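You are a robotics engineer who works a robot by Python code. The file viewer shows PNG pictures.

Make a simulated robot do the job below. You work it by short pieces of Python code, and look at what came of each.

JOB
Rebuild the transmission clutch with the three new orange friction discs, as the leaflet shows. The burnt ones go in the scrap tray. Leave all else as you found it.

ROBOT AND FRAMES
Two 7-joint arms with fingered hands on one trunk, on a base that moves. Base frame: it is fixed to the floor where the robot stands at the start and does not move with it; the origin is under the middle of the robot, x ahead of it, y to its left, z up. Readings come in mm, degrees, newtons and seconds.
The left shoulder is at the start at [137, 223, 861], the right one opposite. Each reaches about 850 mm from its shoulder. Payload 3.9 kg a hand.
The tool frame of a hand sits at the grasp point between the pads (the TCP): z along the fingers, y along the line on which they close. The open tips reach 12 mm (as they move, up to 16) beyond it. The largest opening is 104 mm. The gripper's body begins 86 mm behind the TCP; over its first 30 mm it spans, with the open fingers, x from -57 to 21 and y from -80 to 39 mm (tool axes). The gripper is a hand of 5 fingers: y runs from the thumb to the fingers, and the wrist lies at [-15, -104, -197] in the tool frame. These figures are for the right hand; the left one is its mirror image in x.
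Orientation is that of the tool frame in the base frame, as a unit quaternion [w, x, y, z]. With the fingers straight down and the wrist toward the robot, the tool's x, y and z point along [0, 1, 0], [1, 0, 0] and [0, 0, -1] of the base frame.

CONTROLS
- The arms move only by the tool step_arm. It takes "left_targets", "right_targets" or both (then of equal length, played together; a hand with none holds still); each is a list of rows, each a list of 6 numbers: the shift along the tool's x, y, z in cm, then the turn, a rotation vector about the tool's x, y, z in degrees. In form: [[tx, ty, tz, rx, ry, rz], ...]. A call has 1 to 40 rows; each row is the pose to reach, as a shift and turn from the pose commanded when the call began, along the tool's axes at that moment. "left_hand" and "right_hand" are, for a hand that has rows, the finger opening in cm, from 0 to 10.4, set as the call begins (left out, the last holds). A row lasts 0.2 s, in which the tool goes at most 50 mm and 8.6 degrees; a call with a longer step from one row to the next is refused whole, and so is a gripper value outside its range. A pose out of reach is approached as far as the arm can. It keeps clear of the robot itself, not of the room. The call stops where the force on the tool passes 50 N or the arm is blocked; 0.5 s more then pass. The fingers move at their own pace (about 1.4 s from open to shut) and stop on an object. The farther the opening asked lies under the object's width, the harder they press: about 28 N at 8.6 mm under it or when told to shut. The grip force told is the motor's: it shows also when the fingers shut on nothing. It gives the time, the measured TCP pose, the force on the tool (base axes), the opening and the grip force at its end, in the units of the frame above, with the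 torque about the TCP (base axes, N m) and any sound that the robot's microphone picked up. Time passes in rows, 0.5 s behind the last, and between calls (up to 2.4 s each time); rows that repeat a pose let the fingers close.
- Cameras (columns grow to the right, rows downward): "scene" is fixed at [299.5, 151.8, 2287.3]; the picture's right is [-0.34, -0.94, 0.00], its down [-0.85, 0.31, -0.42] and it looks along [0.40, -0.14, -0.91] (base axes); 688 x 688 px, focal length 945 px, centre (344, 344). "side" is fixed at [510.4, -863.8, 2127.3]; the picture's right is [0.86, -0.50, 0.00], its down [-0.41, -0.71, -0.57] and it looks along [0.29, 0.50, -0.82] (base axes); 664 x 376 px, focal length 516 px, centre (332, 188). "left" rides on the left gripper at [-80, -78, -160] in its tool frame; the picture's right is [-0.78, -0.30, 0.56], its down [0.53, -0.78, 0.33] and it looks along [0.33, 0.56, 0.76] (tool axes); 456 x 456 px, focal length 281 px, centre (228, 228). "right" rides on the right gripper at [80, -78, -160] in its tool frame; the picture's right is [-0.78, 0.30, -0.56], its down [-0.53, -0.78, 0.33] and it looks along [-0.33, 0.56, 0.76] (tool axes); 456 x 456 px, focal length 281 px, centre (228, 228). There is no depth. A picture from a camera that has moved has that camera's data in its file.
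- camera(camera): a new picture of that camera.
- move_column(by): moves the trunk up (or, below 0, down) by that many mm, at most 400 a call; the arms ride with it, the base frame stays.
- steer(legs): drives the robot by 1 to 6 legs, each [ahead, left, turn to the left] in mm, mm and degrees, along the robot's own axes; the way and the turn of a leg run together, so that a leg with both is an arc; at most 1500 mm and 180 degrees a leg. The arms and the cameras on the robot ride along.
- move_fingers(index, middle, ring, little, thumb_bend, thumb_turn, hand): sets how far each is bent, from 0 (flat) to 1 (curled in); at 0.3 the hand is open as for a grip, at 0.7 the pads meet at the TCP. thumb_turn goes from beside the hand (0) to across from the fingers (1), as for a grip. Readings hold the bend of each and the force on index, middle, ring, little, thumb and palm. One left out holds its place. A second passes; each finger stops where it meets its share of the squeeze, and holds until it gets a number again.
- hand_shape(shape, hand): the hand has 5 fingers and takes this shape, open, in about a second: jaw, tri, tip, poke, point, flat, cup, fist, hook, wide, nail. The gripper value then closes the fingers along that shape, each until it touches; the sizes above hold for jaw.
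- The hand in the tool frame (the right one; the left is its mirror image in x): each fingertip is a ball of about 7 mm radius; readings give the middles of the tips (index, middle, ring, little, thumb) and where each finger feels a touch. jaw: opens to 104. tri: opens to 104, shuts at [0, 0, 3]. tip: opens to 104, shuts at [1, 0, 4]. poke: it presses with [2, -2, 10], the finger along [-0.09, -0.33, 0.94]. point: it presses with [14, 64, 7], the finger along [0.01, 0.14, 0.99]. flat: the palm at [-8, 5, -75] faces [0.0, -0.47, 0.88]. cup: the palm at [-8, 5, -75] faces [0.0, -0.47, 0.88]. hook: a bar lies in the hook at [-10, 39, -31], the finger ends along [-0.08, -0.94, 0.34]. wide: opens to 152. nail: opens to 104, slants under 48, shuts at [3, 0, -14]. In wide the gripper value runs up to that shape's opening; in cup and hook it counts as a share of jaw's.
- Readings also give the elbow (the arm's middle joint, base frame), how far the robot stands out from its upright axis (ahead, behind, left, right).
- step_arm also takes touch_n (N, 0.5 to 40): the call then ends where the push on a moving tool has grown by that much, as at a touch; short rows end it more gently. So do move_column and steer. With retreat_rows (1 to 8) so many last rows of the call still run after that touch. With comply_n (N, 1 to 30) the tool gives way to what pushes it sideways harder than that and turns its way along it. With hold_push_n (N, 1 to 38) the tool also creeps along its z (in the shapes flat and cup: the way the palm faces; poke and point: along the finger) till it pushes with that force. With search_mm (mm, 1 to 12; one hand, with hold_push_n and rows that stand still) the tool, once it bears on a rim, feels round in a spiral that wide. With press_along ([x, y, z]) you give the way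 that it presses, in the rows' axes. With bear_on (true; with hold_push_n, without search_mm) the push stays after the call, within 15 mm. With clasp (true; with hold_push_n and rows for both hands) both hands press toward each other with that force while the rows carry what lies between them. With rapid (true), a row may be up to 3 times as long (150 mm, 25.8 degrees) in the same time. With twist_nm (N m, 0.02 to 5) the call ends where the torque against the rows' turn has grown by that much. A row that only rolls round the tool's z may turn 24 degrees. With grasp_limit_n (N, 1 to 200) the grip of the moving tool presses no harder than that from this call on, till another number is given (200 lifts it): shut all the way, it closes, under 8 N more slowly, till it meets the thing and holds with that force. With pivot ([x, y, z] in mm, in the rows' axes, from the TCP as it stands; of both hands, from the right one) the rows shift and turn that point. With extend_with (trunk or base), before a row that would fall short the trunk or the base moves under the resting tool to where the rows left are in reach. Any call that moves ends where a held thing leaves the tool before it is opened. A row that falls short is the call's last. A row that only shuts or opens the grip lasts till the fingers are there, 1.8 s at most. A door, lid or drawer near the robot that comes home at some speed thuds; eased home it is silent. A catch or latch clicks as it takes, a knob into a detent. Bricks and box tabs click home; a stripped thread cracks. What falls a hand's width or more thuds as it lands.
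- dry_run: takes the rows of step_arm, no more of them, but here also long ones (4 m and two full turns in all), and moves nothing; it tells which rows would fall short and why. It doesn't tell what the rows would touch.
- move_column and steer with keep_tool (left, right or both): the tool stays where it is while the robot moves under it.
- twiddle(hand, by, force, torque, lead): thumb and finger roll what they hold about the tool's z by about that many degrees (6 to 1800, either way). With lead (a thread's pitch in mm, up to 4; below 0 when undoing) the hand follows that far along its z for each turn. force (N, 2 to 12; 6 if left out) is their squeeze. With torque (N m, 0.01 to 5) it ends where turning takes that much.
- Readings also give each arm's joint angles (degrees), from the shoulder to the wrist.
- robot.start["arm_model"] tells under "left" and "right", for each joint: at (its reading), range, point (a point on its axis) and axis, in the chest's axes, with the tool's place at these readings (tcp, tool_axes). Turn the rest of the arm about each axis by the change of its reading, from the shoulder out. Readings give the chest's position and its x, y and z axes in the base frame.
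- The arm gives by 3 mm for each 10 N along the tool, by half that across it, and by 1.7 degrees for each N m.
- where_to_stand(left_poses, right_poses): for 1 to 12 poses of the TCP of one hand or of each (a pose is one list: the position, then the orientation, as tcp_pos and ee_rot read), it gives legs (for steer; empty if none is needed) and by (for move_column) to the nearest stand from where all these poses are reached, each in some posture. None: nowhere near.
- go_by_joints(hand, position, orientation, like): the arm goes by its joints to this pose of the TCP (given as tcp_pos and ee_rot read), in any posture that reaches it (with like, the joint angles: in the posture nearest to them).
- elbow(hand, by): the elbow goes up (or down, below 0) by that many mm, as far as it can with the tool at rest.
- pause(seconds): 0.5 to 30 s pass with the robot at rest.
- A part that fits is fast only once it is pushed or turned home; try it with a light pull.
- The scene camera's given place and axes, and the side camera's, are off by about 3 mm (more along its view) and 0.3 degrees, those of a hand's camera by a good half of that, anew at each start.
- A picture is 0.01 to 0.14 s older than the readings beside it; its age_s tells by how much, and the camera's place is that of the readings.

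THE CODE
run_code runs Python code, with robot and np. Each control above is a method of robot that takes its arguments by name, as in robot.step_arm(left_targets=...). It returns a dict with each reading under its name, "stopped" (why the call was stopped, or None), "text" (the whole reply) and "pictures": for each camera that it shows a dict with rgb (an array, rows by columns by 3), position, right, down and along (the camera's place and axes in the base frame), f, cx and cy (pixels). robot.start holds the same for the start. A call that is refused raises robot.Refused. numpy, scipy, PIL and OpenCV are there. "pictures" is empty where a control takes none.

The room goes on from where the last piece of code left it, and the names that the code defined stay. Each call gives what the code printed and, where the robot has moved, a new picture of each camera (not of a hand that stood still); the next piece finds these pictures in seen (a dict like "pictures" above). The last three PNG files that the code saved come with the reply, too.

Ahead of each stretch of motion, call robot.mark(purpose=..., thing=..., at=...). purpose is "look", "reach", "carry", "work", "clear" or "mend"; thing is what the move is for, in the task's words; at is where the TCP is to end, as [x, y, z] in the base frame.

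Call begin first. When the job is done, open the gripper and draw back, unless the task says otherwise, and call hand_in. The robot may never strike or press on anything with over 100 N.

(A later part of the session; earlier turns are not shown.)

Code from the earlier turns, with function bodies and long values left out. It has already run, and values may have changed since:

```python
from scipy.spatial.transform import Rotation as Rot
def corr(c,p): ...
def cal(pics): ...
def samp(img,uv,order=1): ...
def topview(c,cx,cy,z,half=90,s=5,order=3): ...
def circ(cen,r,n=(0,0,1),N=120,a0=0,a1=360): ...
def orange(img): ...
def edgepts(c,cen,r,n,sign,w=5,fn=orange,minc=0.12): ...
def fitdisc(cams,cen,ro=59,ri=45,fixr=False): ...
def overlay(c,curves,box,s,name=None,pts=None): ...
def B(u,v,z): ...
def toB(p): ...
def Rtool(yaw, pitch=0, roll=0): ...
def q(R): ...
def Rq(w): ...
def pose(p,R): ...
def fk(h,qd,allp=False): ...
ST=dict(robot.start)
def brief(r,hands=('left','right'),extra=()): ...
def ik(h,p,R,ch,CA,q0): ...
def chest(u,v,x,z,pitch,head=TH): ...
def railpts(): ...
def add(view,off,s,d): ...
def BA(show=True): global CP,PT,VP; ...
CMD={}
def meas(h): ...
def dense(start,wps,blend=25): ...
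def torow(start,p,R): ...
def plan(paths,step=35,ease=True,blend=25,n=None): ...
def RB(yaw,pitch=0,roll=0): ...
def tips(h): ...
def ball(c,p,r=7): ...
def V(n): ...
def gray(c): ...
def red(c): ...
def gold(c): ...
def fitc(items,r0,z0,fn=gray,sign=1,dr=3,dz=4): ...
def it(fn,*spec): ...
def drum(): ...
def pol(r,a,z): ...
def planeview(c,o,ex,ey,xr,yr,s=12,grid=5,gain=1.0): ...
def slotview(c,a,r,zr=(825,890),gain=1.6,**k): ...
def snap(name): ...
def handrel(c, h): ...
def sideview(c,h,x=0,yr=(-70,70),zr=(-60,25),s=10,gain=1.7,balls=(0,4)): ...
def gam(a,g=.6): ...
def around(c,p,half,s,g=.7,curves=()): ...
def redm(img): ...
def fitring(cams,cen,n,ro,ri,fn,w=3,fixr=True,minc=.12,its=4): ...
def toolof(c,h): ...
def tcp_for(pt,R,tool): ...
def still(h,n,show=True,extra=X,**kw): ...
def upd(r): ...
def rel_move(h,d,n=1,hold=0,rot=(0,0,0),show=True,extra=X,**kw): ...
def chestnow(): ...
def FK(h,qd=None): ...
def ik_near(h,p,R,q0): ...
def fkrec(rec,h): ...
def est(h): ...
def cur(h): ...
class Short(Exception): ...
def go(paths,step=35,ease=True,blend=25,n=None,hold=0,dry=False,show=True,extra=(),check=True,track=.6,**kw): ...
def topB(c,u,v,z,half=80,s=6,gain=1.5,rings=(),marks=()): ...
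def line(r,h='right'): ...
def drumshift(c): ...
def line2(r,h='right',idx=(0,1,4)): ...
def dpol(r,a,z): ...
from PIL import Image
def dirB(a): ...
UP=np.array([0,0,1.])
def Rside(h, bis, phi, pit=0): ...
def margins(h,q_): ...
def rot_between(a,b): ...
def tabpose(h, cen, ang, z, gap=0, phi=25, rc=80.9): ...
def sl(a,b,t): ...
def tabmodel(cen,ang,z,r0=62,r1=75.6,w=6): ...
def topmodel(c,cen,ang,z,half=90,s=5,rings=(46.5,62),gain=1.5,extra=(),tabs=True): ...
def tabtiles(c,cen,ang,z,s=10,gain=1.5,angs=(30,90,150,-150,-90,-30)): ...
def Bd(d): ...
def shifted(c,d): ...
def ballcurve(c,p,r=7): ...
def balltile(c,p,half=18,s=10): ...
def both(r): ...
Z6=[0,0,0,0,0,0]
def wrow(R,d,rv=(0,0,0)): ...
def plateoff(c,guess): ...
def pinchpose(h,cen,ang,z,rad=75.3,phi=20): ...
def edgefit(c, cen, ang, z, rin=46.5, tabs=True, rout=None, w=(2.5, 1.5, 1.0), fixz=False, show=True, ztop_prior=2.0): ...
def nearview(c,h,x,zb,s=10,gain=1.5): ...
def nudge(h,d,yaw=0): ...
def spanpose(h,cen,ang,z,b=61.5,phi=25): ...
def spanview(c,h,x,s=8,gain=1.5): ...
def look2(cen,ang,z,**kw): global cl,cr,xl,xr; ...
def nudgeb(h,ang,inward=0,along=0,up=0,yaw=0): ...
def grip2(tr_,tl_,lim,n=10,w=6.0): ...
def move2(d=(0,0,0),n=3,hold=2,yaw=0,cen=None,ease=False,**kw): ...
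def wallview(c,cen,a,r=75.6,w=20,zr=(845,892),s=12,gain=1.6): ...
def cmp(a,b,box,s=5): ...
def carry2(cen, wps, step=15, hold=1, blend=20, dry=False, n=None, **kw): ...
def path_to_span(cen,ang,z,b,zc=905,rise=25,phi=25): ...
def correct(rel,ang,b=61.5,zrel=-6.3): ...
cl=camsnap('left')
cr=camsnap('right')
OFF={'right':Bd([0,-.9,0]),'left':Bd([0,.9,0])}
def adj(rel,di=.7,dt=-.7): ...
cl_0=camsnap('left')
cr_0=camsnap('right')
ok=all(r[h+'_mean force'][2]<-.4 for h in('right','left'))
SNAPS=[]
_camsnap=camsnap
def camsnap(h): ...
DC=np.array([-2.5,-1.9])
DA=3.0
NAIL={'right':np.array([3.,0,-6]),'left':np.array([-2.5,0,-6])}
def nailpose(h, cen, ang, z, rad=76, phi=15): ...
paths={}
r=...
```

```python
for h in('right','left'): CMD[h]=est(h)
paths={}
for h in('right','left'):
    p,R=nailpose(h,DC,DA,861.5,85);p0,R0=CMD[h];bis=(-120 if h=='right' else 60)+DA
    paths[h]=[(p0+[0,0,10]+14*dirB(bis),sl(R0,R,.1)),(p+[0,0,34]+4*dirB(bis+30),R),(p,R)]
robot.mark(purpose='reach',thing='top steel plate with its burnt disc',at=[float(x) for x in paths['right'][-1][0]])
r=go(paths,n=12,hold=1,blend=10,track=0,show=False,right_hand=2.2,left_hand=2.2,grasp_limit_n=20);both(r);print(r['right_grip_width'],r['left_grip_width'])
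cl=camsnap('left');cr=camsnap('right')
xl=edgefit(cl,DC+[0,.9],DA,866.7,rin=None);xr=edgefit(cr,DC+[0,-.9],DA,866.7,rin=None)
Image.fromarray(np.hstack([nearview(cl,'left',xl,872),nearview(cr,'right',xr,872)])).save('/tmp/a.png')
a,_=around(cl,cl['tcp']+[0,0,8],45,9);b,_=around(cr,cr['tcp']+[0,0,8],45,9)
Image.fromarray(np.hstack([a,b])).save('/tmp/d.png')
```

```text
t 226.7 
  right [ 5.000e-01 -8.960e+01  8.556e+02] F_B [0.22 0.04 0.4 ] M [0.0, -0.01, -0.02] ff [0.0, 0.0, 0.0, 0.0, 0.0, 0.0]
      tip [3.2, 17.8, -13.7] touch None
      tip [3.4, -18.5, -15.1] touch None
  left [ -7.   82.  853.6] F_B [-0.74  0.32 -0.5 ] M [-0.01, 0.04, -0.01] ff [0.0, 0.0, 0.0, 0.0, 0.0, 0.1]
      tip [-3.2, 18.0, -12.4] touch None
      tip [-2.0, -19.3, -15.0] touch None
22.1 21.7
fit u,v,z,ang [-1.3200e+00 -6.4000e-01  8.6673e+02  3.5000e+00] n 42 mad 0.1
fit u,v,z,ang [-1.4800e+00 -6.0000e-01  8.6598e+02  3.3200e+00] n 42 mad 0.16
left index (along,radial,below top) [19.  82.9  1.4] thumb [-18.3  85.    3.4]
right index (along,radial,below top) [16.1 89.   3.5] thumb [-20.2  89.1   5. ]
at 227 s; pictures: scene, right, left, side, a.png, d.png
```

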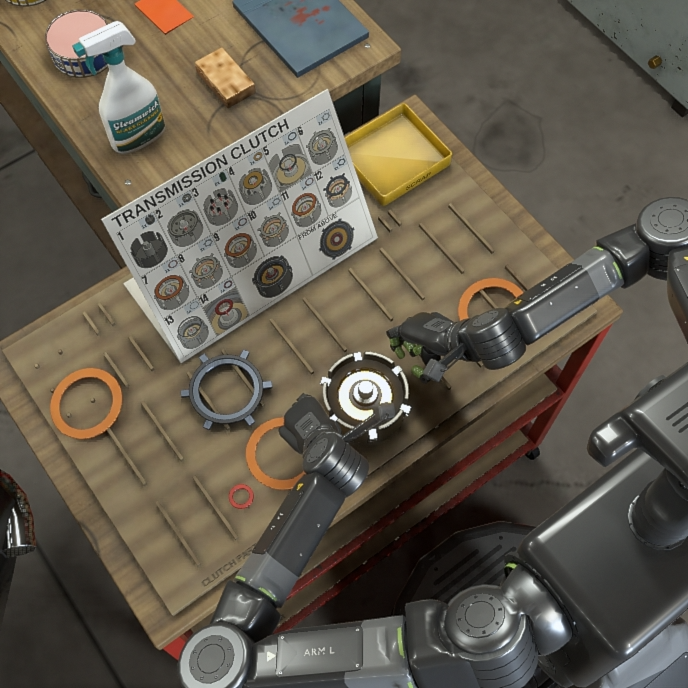

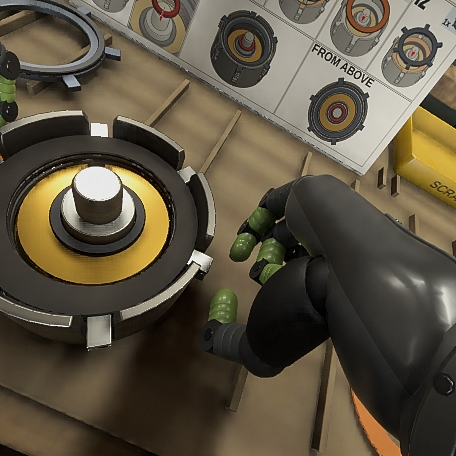

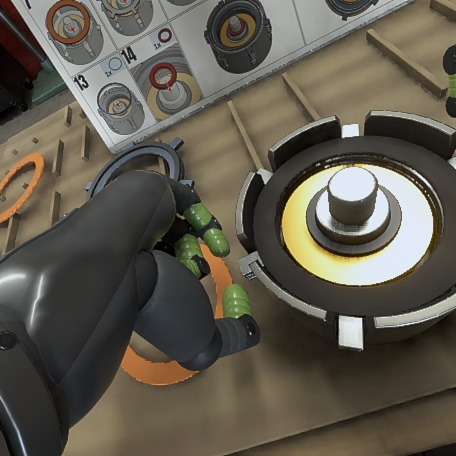

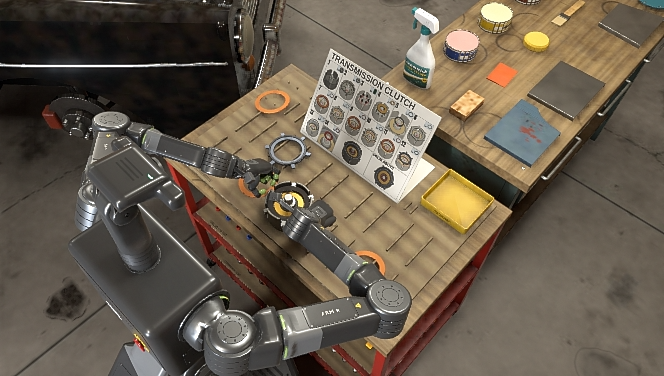

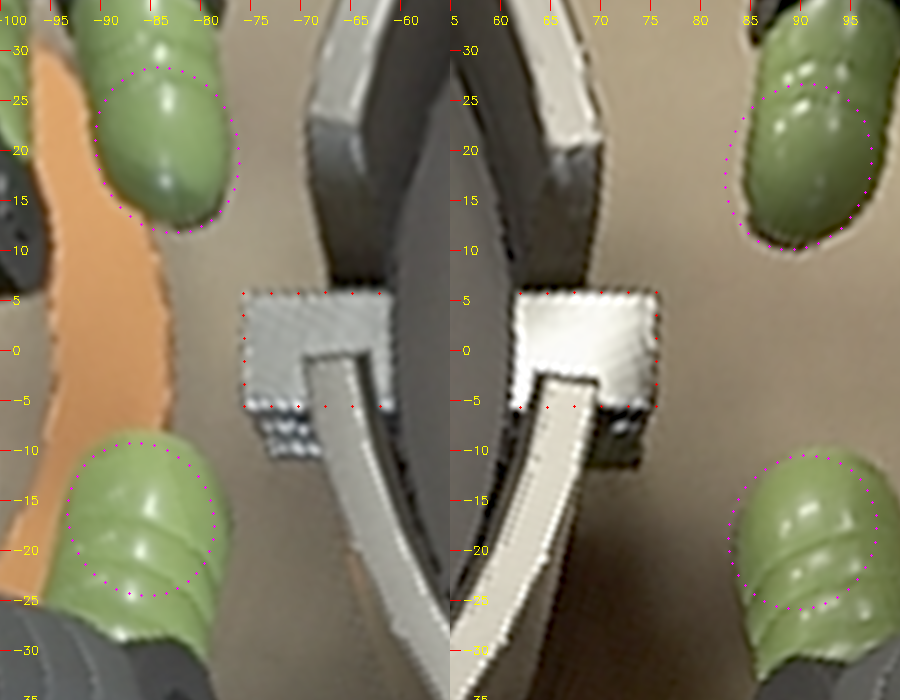

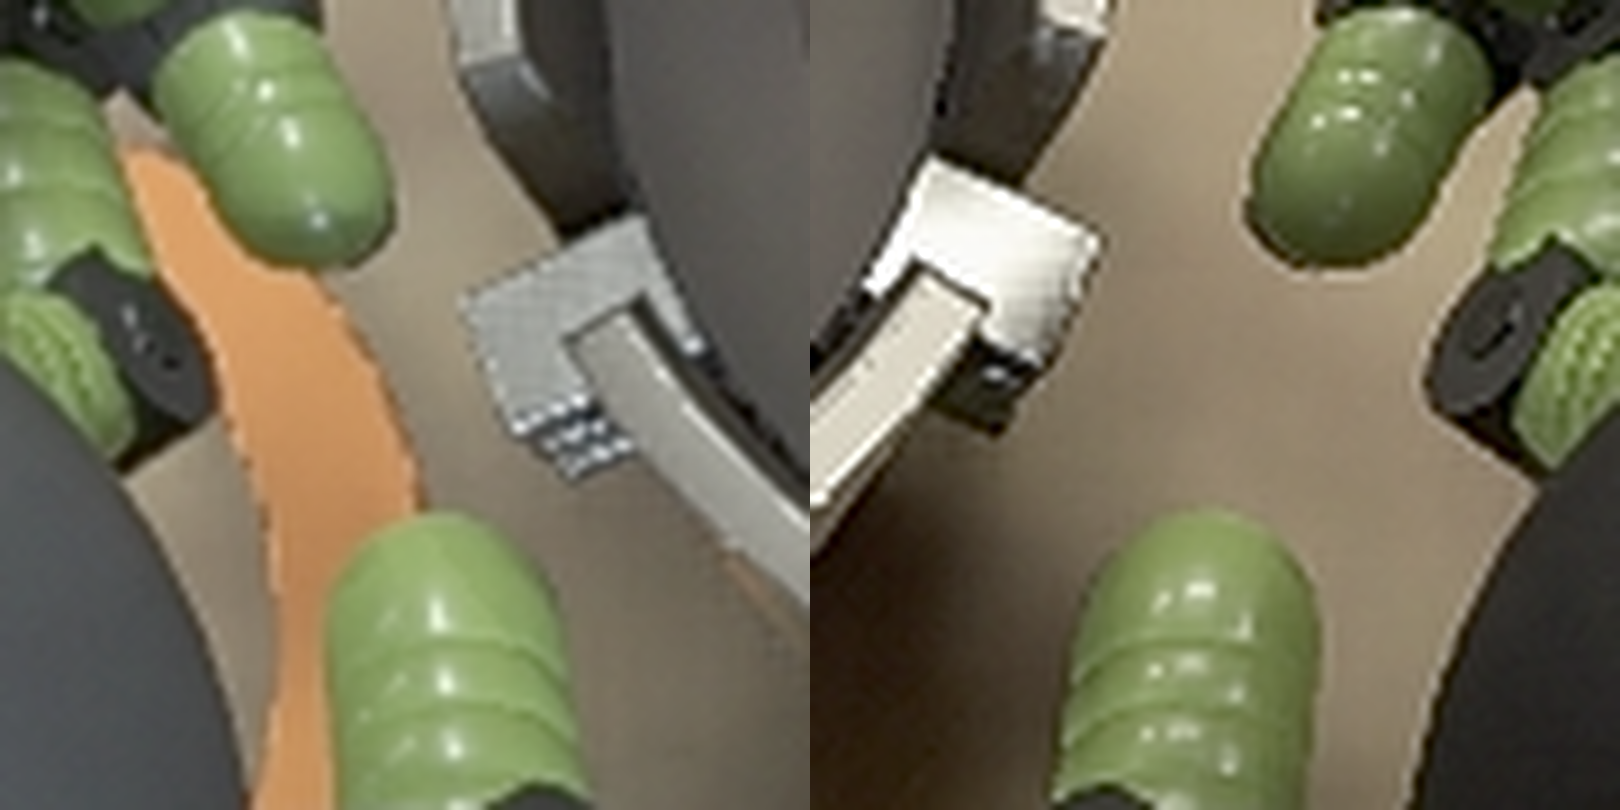

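```python
def relnear(c,h,x):
    a=(-90 if h=='right' else 90)+x[3];o=B(x[0],x[1],0);e=dirB(a);t=dirB(x[3])
    return [np.array([(p-o)@t,(p-o)@e,p[2]-x[2]]) for p in (c['tips'][0],c['tips'][4])]
VIS={'right':.9,'left':0.}   # the tips seen this much farther out than read
def nudgen(h,ang,inward=0,along=0,up=0,yaw=0):
    p,R=CMD[h];c=p+R.apply([NAIL[h][0],0,-10]);Q=Rot.from_euler('z',yaw,degrees=True)
    return (c+Q.apply(p-c)-inward*dirB((-90 if h=='right' else 90)+ang)+along*dirB(ang)+up*UP,Q*R)
def correctn(ang,rad=77.3,zrel=2.5):
    out={}
    for h,c,x in(('right',cr,xr),('left',cl,xl)):
        i,t=relnear(c,h,x);m=(i+t)/2
        d=(m[1]+VIS[h]-rad,-m[0],zrel-m[2]);print(h,np.round(d,1));out[h]=nudgen(h,ang,*d)
    return out['right'],out['left']
def lookn(cen,ang,z,**kw):
    global cl,cr,xl,xr
    cl=camsnap('left');cr=camsnap('right')
    xl=edgefit(cl,np.array(cen)+[0,.6],ang,z,**kw);xr=edgefit(cr,np.array(cen)+[0,-.7],ang,z,**kw)
    Image.fromarray(np.hstack([nearview(cl,'left',xl,872),nearview(cr,'right',xr,872)])).save('/tmp/a.png')
DA=3.4;DC=np.array([-1.4,-.9])
tr_,tl_=correctn(DA)
robot.mark(purpose='reach',thing='top steel plate with its burnt disc',at=[float(x) for x in tr_[0]])
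r=go({'right':[tr_],'left':[tl_]},n=3,hold=1,ease=False,track=0,show=False);both(r)
lookn(DC,DA,866.7,rin=None)
```

```text
right [12.6  2.  -1.7]
left [ 6.7 -0.3  0.1]
t 227.7 
  right [  2.3 -75.3 852.1] F_B [-0.32 -0.01 -0.1 ] M [0.03, 0.0, -0.02] ff [0.0, 0.0, 0.1, 0.0, 0.1, 0.0]
      tip [3.2, 17.8, -13.7] touch None
      tip [3.4, -18.5, -15.1] touch None
  left [ -6.   77.7 854.8] F_B [0.  0.  0.1] M [-0.02, -0.01, 0.01] ff [0.0, 0.0, 0.0, 0.0, 0.1, 0.1]
      tip [-3.2, 18.0, -12.4] touch None
      tip [-2.0, -19.3, -15.0] touch None
fit u,v,z,ang [-1.7400e+00 -5.5000e-01  8.6622e+02  3.4000e+00] n 45 mad 0.16
fit u,v,z,ang [-2.8600e+00 -8.4000e-01  8.6526e+02  3.3000e+00] n 51 mad 0.08
left index (along,radial,below top) [19.7 77.   1.9] thumb [-17.6  79.    3.8]
right index (along,radial,below top) [18.2 75.7  0.5] thumb [-18.1  75.8   2. ]
at 228 s; pictures: scene, right, left, side, a.png
```

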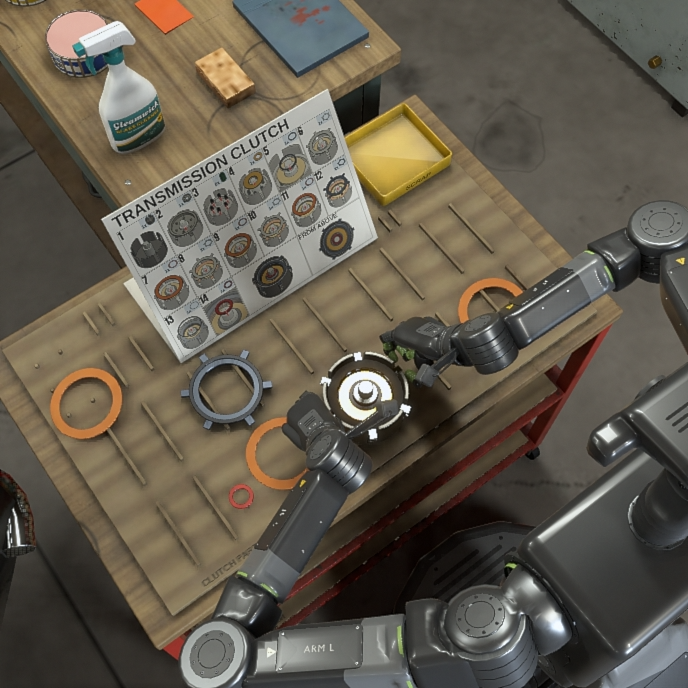

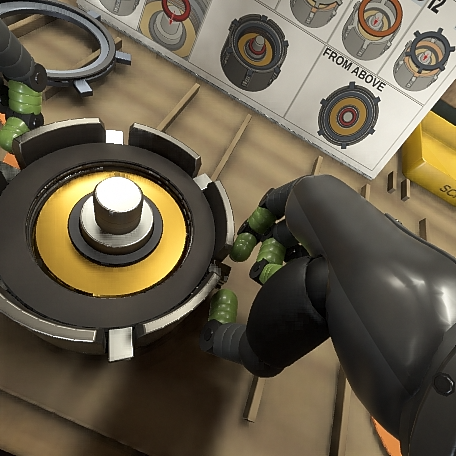

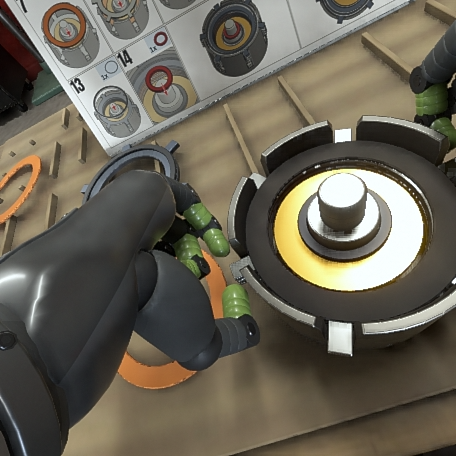

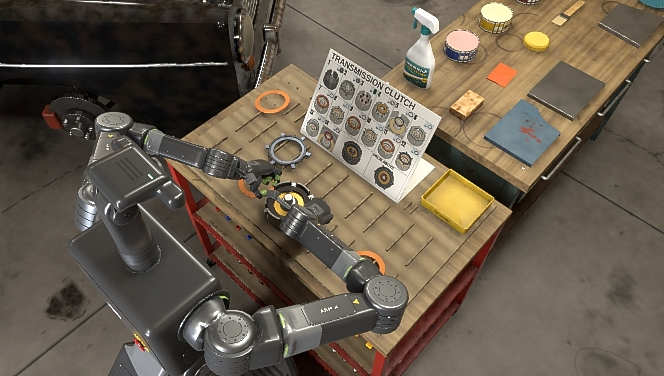

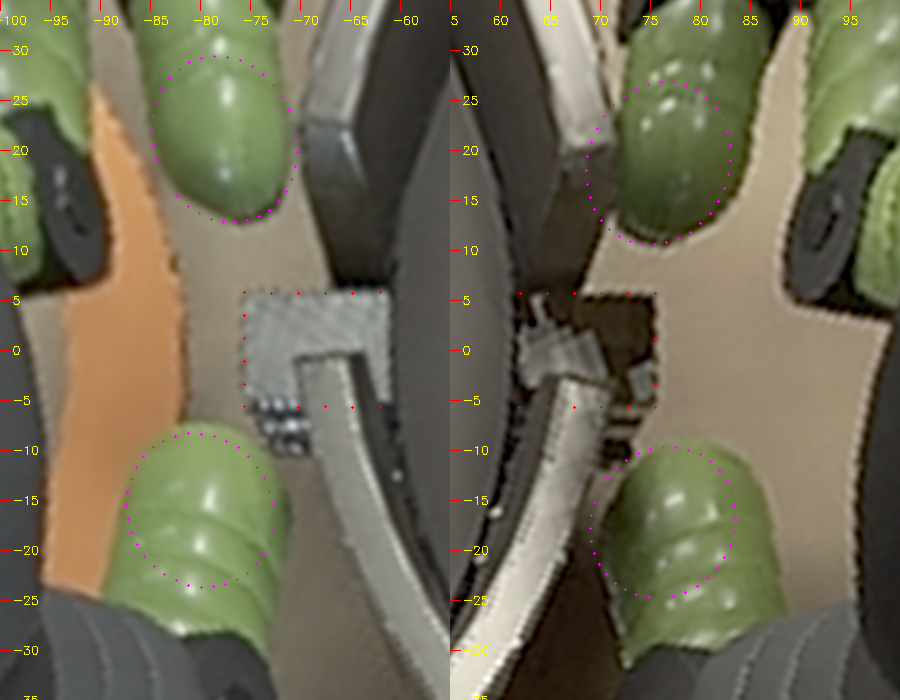

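```python
r=grip2(nudgen('right',DA,.5,0,.8),nudgen('left',DA,.8,-1,-.3),6.0,n=11,w=0)
lookn(DC,DA,866.5,rin=None)
```

```text
t 230.3 
  right [  5.1 -76.3 854.7] F_B [ 0.5  -0.71  1.61] M [-0.01, 0.0, 0.03] ff [5.0, 0.0, 0.0, 0.0, 4.1, 0.0]
      tip [4.2, 9.9, -14.0] touch [2.5, 3.8, -9.6]
      tip [1.8, -12.5, -15.9] touch [2.6, -7.9, -9.4]
  left [ -6.8  76.1 856.1] F_B [1.95 0.47 0.07] M [-0.04, 0.04, 0.0] ff [6.3, 0.0, 0.1, 0.0, 3.7, 0.0]
      tip [-3.9, 10.8, -13.0] touch [-1.9, 6.6, -8.9]
      tip [-2.7, -10.7, -16.4] touch [-2.6, -6.4, -9.1]
right [0.3 0.4 0.1] [0.8, -0.9, 2.7] 6.5 4.8
left [ 1.2 -0.6  0.1] [2.7, 1.1, 1.1] 6.8 6.0
fit u,v,z,ang [-2.4500e+00 -3.8000e-01  8.6696e+02  3.2300e+00] n 44 mad 0.16
fit u,v,z,ang [ -2.99  -1.09 867.23   3.25] n 48 mad 0.1
left index (along,radial,below top) [12.1 75.3  2.1] thumb [-9.4 77.3  4.9]
right index (along,radial,below top) [11.6 75.   2.5] thumb [-10.8  77.8   3.8]
at 230 s; pictures: scene, right, left, side, a.png
```

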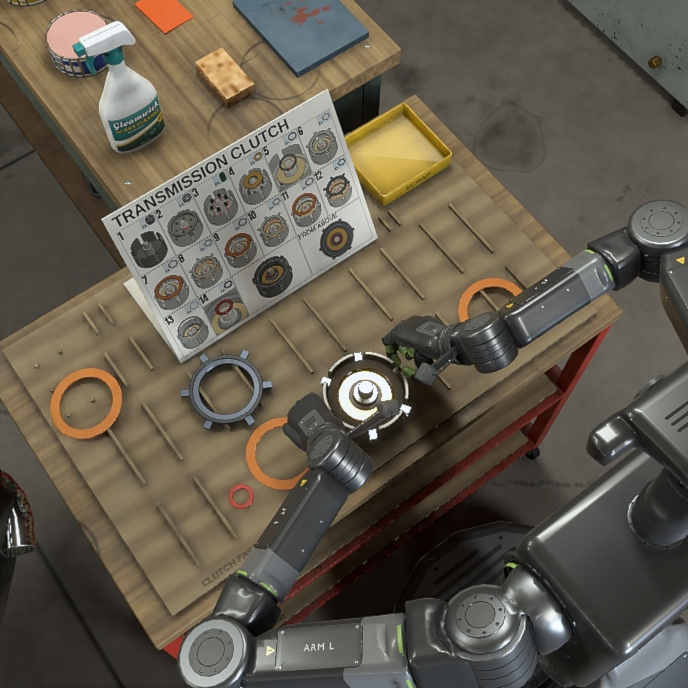

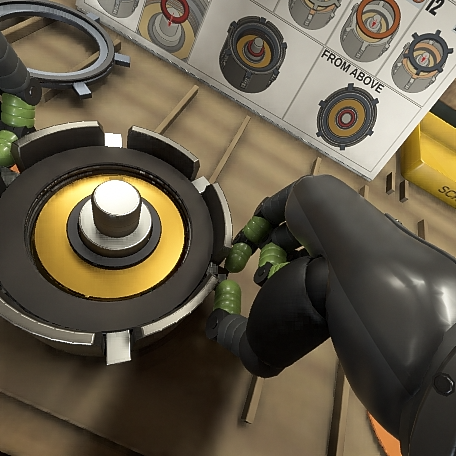

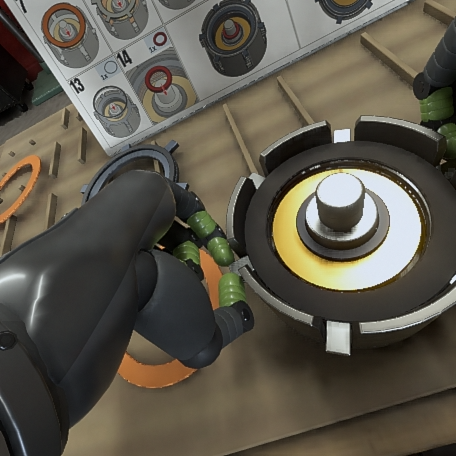

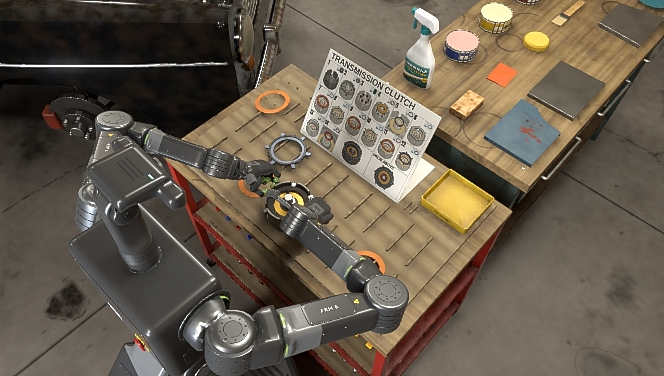

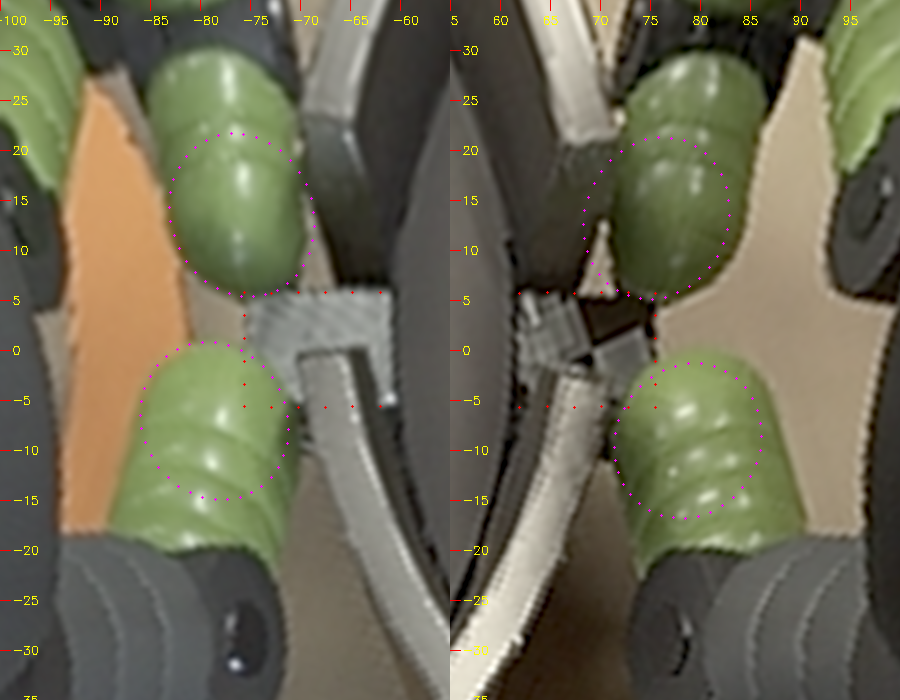

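```python
r=go({'right':[nudgen('right',DA,.5,0,-3.0)],'left':[nudgen('left',DA,.3,1.0,-2.5)]},n=2,hold=5,ease=False,track=0,show=False);both(r)
for h in('right','left'): print(h,(toB(est(h)[0])-toB(CMD[h][0])).round(1),r[h+'_contact_force'],r[h+'_grip_width'],r[h+'_finger_force'])
lookn((-2.7,-.7),3.2,866.7,rin=None)
```

```text
t 231.8 
  right [  3.4 -76.2 852. ] F_B [ 1.09 -1.43  5.49] M [0.0, 0.01, -0.04] ff [7.3, 0.1, 0.0, 0.1, 7.7, 0.0]
      tip [4.2, 9.9, -14.0] touch [2.8, 3.7, -8.8]
      tip [1.8, -12.5, -15.9] touch [3.0, -7.5, -10.3]
  left [ -6.7  74.9 853.6] F_B [-0.13  1.43  4.95] M [-0.05, 0.01, -0.03] ff [6.2, 0.1, 0.0, 0.0, 7.4, 0.0]
      tip [-3.5, 10.3, -12.6] touch [-1.4, 4.9, -8.3]
      tip [-3.2, -11.5, -16.6] touch [-2.3, -4.9, -9.5]
right [-0.2 -0.9  1.8] [0.8, -1.7, 6.2] 7.7 6.1
left [ 1.3 -1.6  1.8] [0.1, 1.6, 5.3] 7.5 6.1
fit u,v,z,ang [-3.0600e+00 -3.4000e-01  8.6641e+02  2.9700e+00] n 43 mad 0.16
fit u,v,z,ang [ -2.14  -3.06 866.42   3.07] n 51 mad 0.2
left index (along,radial,below top) [12.1 76.1  0.7] thumb [-9.7 77.4  4.3]
right index (along,radial,below top) [11.4 75.4  2.1] thumb [-11.   78.2   3.3]
at 232 s; pictures: scene, side, a.png
```

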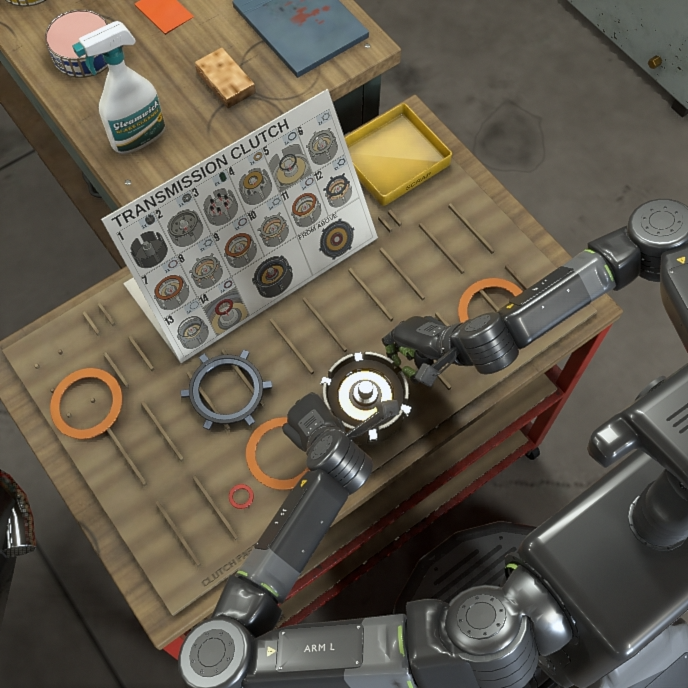

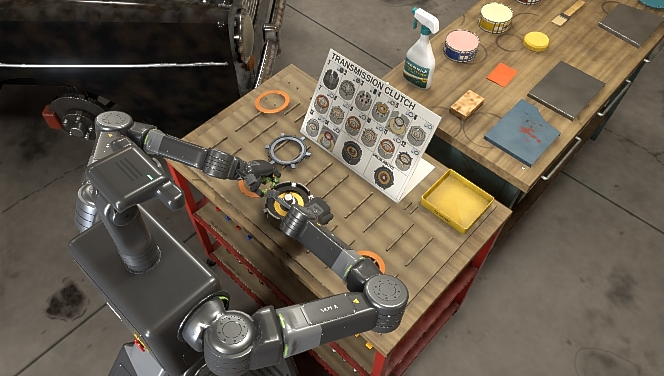

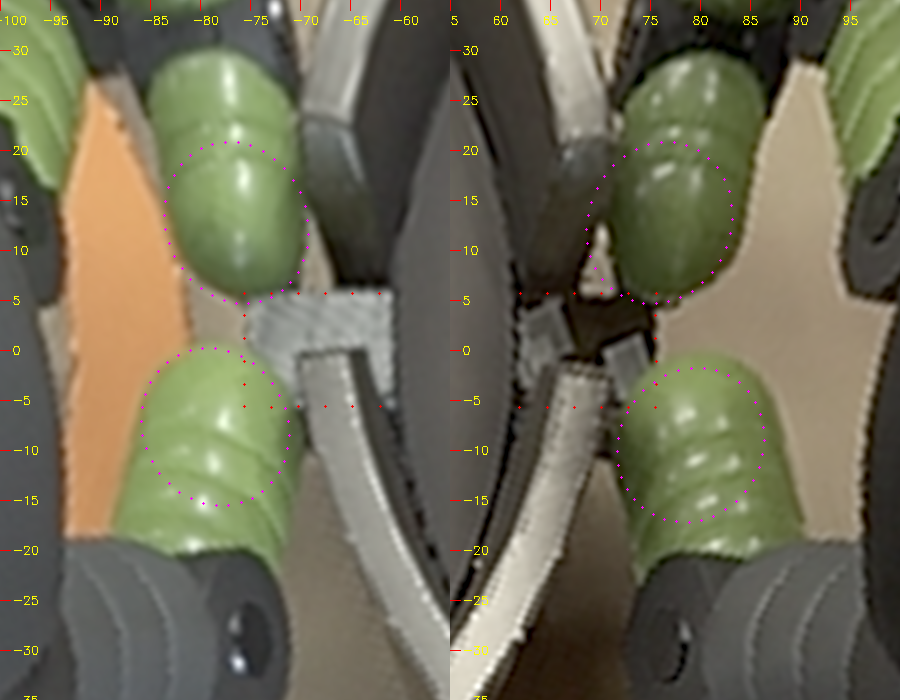

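```python
robot.mark(purpose='carry',thing='top steel plate with its burnt disc',at=[float(x) for x in CMD['right'][0]+[0,0,10]])
r=go({'right':[nudgen('right',DA,0,0,10)],'left':[nudgen('left',DA,0,0,9.5)]},n=4,hold=3,ease=False,track=0,show=False);both(r)
def bestfit(c,cen,ang,zs,**kw):
    best=None
    for z in zs:
        import io,contextlib
        buf=io.StringIO()
        with contextlib.redirect_stdout(buf): x=edgefit(c,cen,ang,z,**kw)
        t=buf.getvalue().split();n=int(t[-3]);mad=float(t[-1]);sc=n/(mad+.15)
        if best is None or sc>best[0]: best=(sc,x,n,mad)
    print('fit',best[1].round(1),best[2:]);return best[1]
cl=camsnap('left');cr=camsnap('right')
xl=bestfit(cl,(-2.7,-.5),3.1,np.arange(866,877,2),rin=None);xr=bestfit(cr,(-2.5,-2),3.1,np.arange(866,877,2),rin=None)
Image.fromarray(np.hstack([nearview(cl,'left',xl,872),nearview(cr,'right',xr,872)])).save('/tmp/a.png')
```

```text
t 233.3 
  right [  3.6 -76.8 861.2] F_B [ 0.57 -2.37 -0.89] M [0.03, 0.04, 0.02] ff [4.9, 0.1, 0.1, 0.1, 3.8, 0.0]
      tip [4.2, 9.9, -14.0] touch [3.0, 3.3, -7.6]
      tip [2.1, -13.0, -15.0] touch [3.2, -7.8, -7.9]
  left [ -6.9  76.  859.1] F_B [ 1.94  2.03 -1.82] M [0.0, 0.05, 0.03] ff [4.9, 0.1, 0.1, 0.0, 2.9, 0.0]
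      tip [-3.5, 10.3, -12.6] touch [-1.8, 5.8, -7.0]
      tip [-3.1, -10.7, -14.8] touch [-2.1, -6.2, -8.1]
fit [ -1.3  -1.8 867.1   3. ] (31, 0.08)
fit [ -2.8  -1.3 873.6   3.1] (49, 0.12)
left index (along,radial,below top) [11.3 76.3  6.5] thumb [-9.7 77.2  8.4]
right index (along,radial,below top) [12.2 75.5  2.9] thumb [-10.7  77.7   3.5]
at 233 s; pictures: scene, right, left, side, a.png
```

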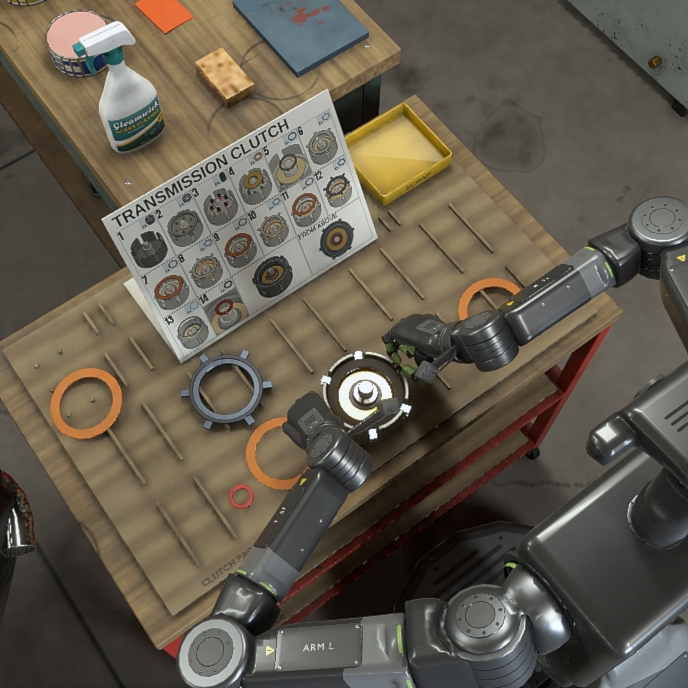

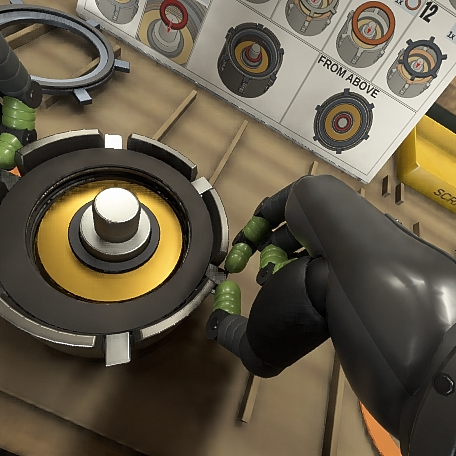

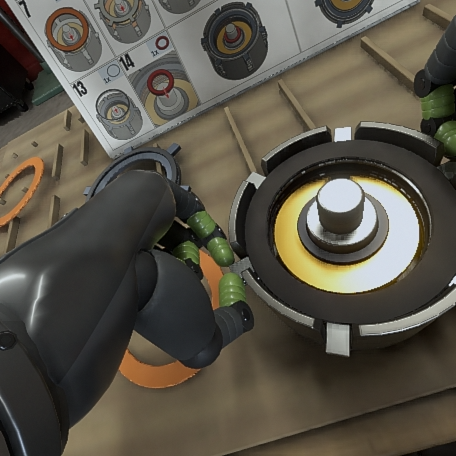

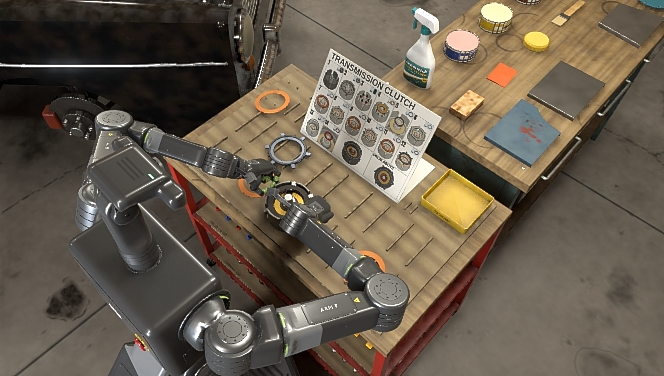

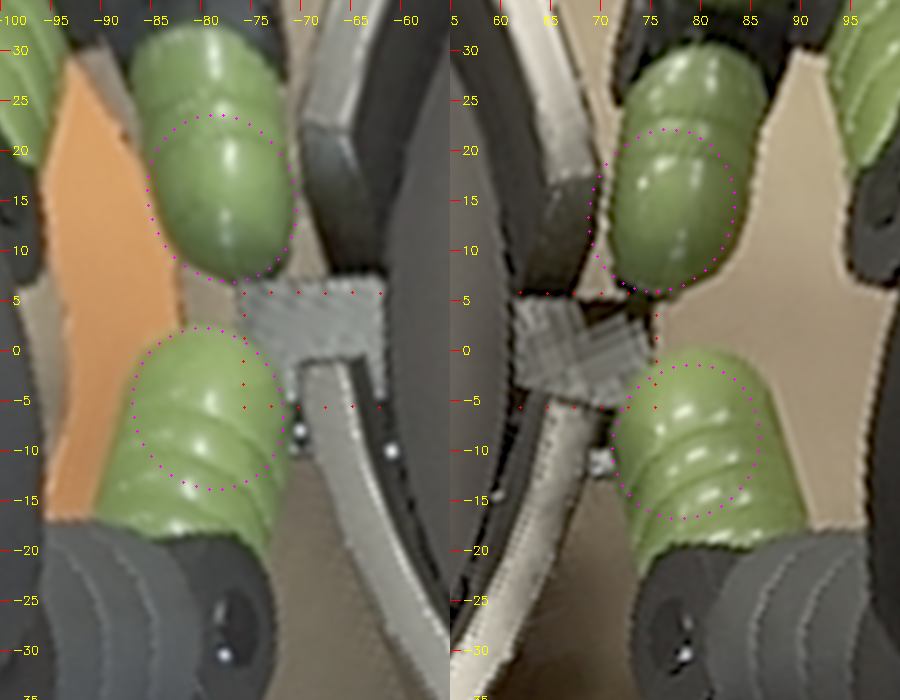

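```python
cl_0,cr_0=cl,cr
r=move2((0,0,14),n=4,hold=2)
cl=camsnap('left');cr=camsnap('right')
xl=bestfit(cl,(-2.7,-.5),3.1,np.arange(882,890,2),rin=None);xr=bestfit(cr,(-2.5,-2),3.1,np.arange(882,890,2),rin=None)
Image.fromarray(np.hstack([nearview(cl,'left',xl,872),nearview(cr,'right',xr,872)])).save('/tmp/a.png')
Image.fromarray(np.hstack([cmp(cl_0,cl,(205,130,456,380),4),cmp(cr_0,cr,(0,130,251,380),4)])).save('/tmp/f.png')
```

```text
t 234.6 stopped in row 5 (left hand): the held thing left the tool; the commanded pose is now the measured one
  right [  3.3 -74.9 870.9] F_B [-0.41  0.02 -0.9 ] M [-0.02, -0.01, -0.01] ff [0.0, 0.1, 0.0, 0.0, 0.0, 0.0]
      tip [4.1, 4.1, -15.3] touch None
      tip [3.7, -8.0, -16.1] touch None
  left [ -7.2  75.  869.9] F_B [ 0.38 -0.11 -0.3 ] M [0.0, -0.03, -0.02] ff [0.0, 0.0, 0.0, 0.1, 0.0, 0.0]
      tip [-3.9, 5.3, -12.9] touch None
      tip [-3.2, -7.1, -15.2] touch None
fit [ -2.5  -1.3 884.6   2.5] (24, 0.26)
fit [ -2.6  -3.4 885.9   2.8] (20, 0.07)
left index (along,radial,below top) [ 5.3 75.6 -0.5] thumb [-7.2 76.7  1.5]
right index (along,radial,below top) [ 6.1 74.5  0.7] thumb [-6.  75.1  1.4]
at 235 s; pictures: scene, right, left, side, a.png
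```

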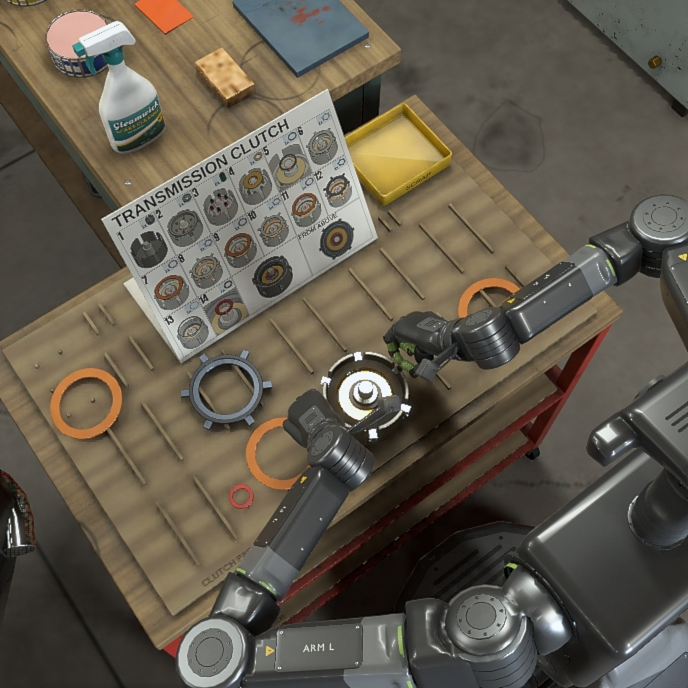

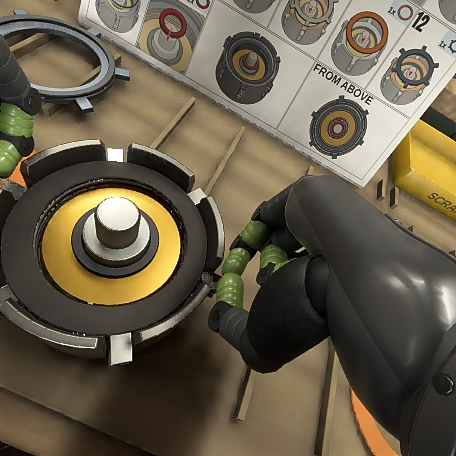

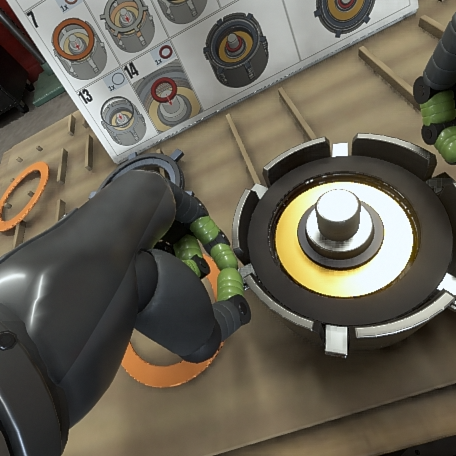

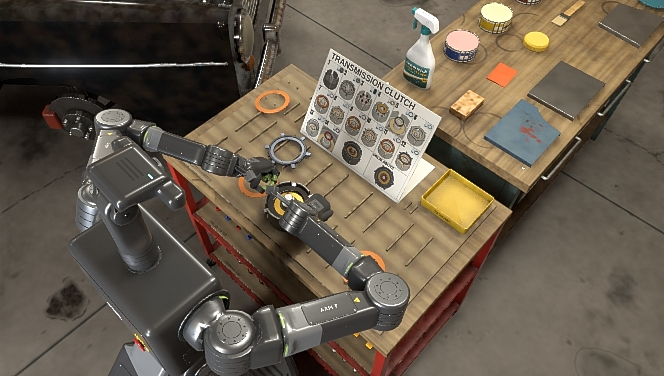

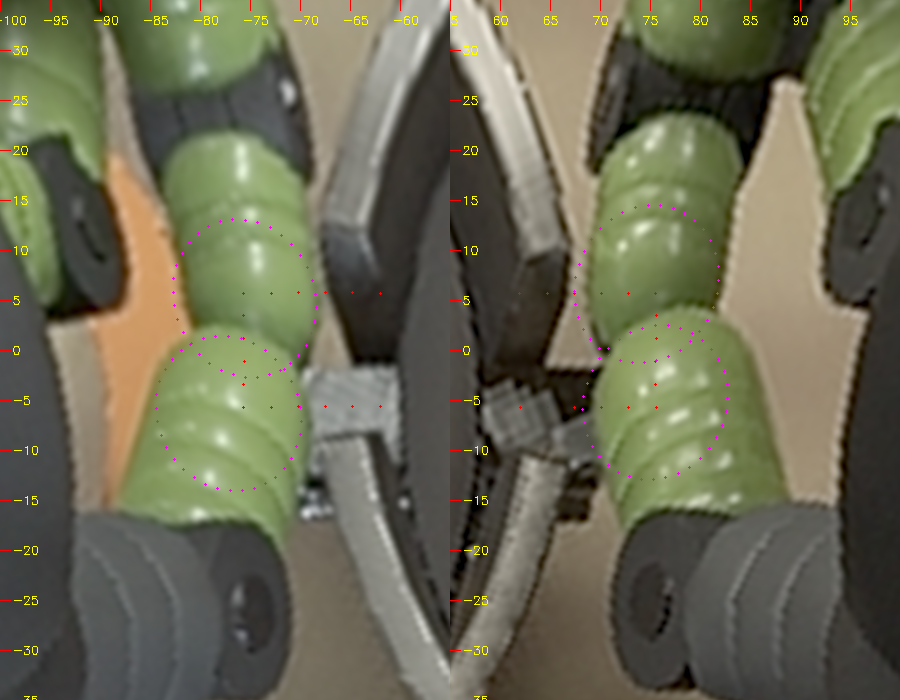

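```python
for h in('right','left'): CMD[h]=est(h)
cl=camsnap('left');cr=camsnap('right')
xl=bestfit(cl,(-2.7,-.5),3.1,[866.5],rin=None);xr=bestfit(cr,(-2.5,-2),3.1,[866.5],rin=None)
DC=(xl[:2]+xr[:2])/2;DA=(xl[3]+xr[3])/2
out={}
for h,c,x in(('right',cr,xr),('left',cl,xl)):
    i,t=relnear(c,h,x);m=(i+t)/2
    d=(m[1]+VIS[h]-76.5,-m[0],1.2-m[2]);print(h,np.round(d,1));out[h]=nudgen(h,DA,*d)
robot.mark(purpose='mend',thing='top steel plate with its burnt disc',at=[float(x) for x in out['right'][0]])
rows={h:[Z6]+[torow(CMD[h],CMD[h][0]+(out[h][0]-CMD[h][0])*k,out[h][1]) for k in(.15,.45,.8,1,1)] for h in out}
r=upd(robot.step_arm(right_targets=rows['right'],left_targets=rows['left'],right_hand=2.2,left_hand=2.2));both(r);CMD.update(out)
lookn(DC,DA,866.5,rin=None)
```

```text
fit [-8.000e-01 -1.100e+00  8.668e+02  3.100e+00] (45, 0.18)
fit [ -1.7  -3.1 866.4   3.4] (52, 0.1)
right [ -0.6   1.7 -19.3]
left [ -0.5   1.9 -17.2]
t 236.8 
  right [  3.7 -76.3 849.5] F_B [-0.3  -0.33 -0.7 ] M [-0.02, -0.01, 0.02] ff [0.1, 0.0, 0.0, 0.0, 0.0, 0.1]
      tip [1.8, 18.0, -12.4] touch None
      tip [2.9, -18.9, -15.5] touch None
  left [ -6.   76.4 850.6] F_B [ 0.63 -0.71  0.4 ] M [0.0, 0.02, 0.0] ff [0.0, 0.0, 0.0, 0.0, 0.1, 0.0]
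      tip [-3.6, 18.2, -14.2] touch None
      tip [-1.8, -18.7, -14.8] touch None
fit u,v,z,ang [-3.1000e-01 -1.2200e+00  8.6697e+02  3.2400e+00] n 45 mad 0.19
fit u,v,z,ang [-6.7000e-01 -1.7800e+00  8.6583e+02  3.3800e+00] n 50 mad 0.12
left index (along,radial,below top) [19.4 76.5  0.8] thumb [-17.5  78.4   0.7]
right index (along,radial,below top) [19.1 76.9 -4.3] thumb [-17.8  76.5  -0.9]
at 237 s; pictures: scene, right, left, side, a.png
```

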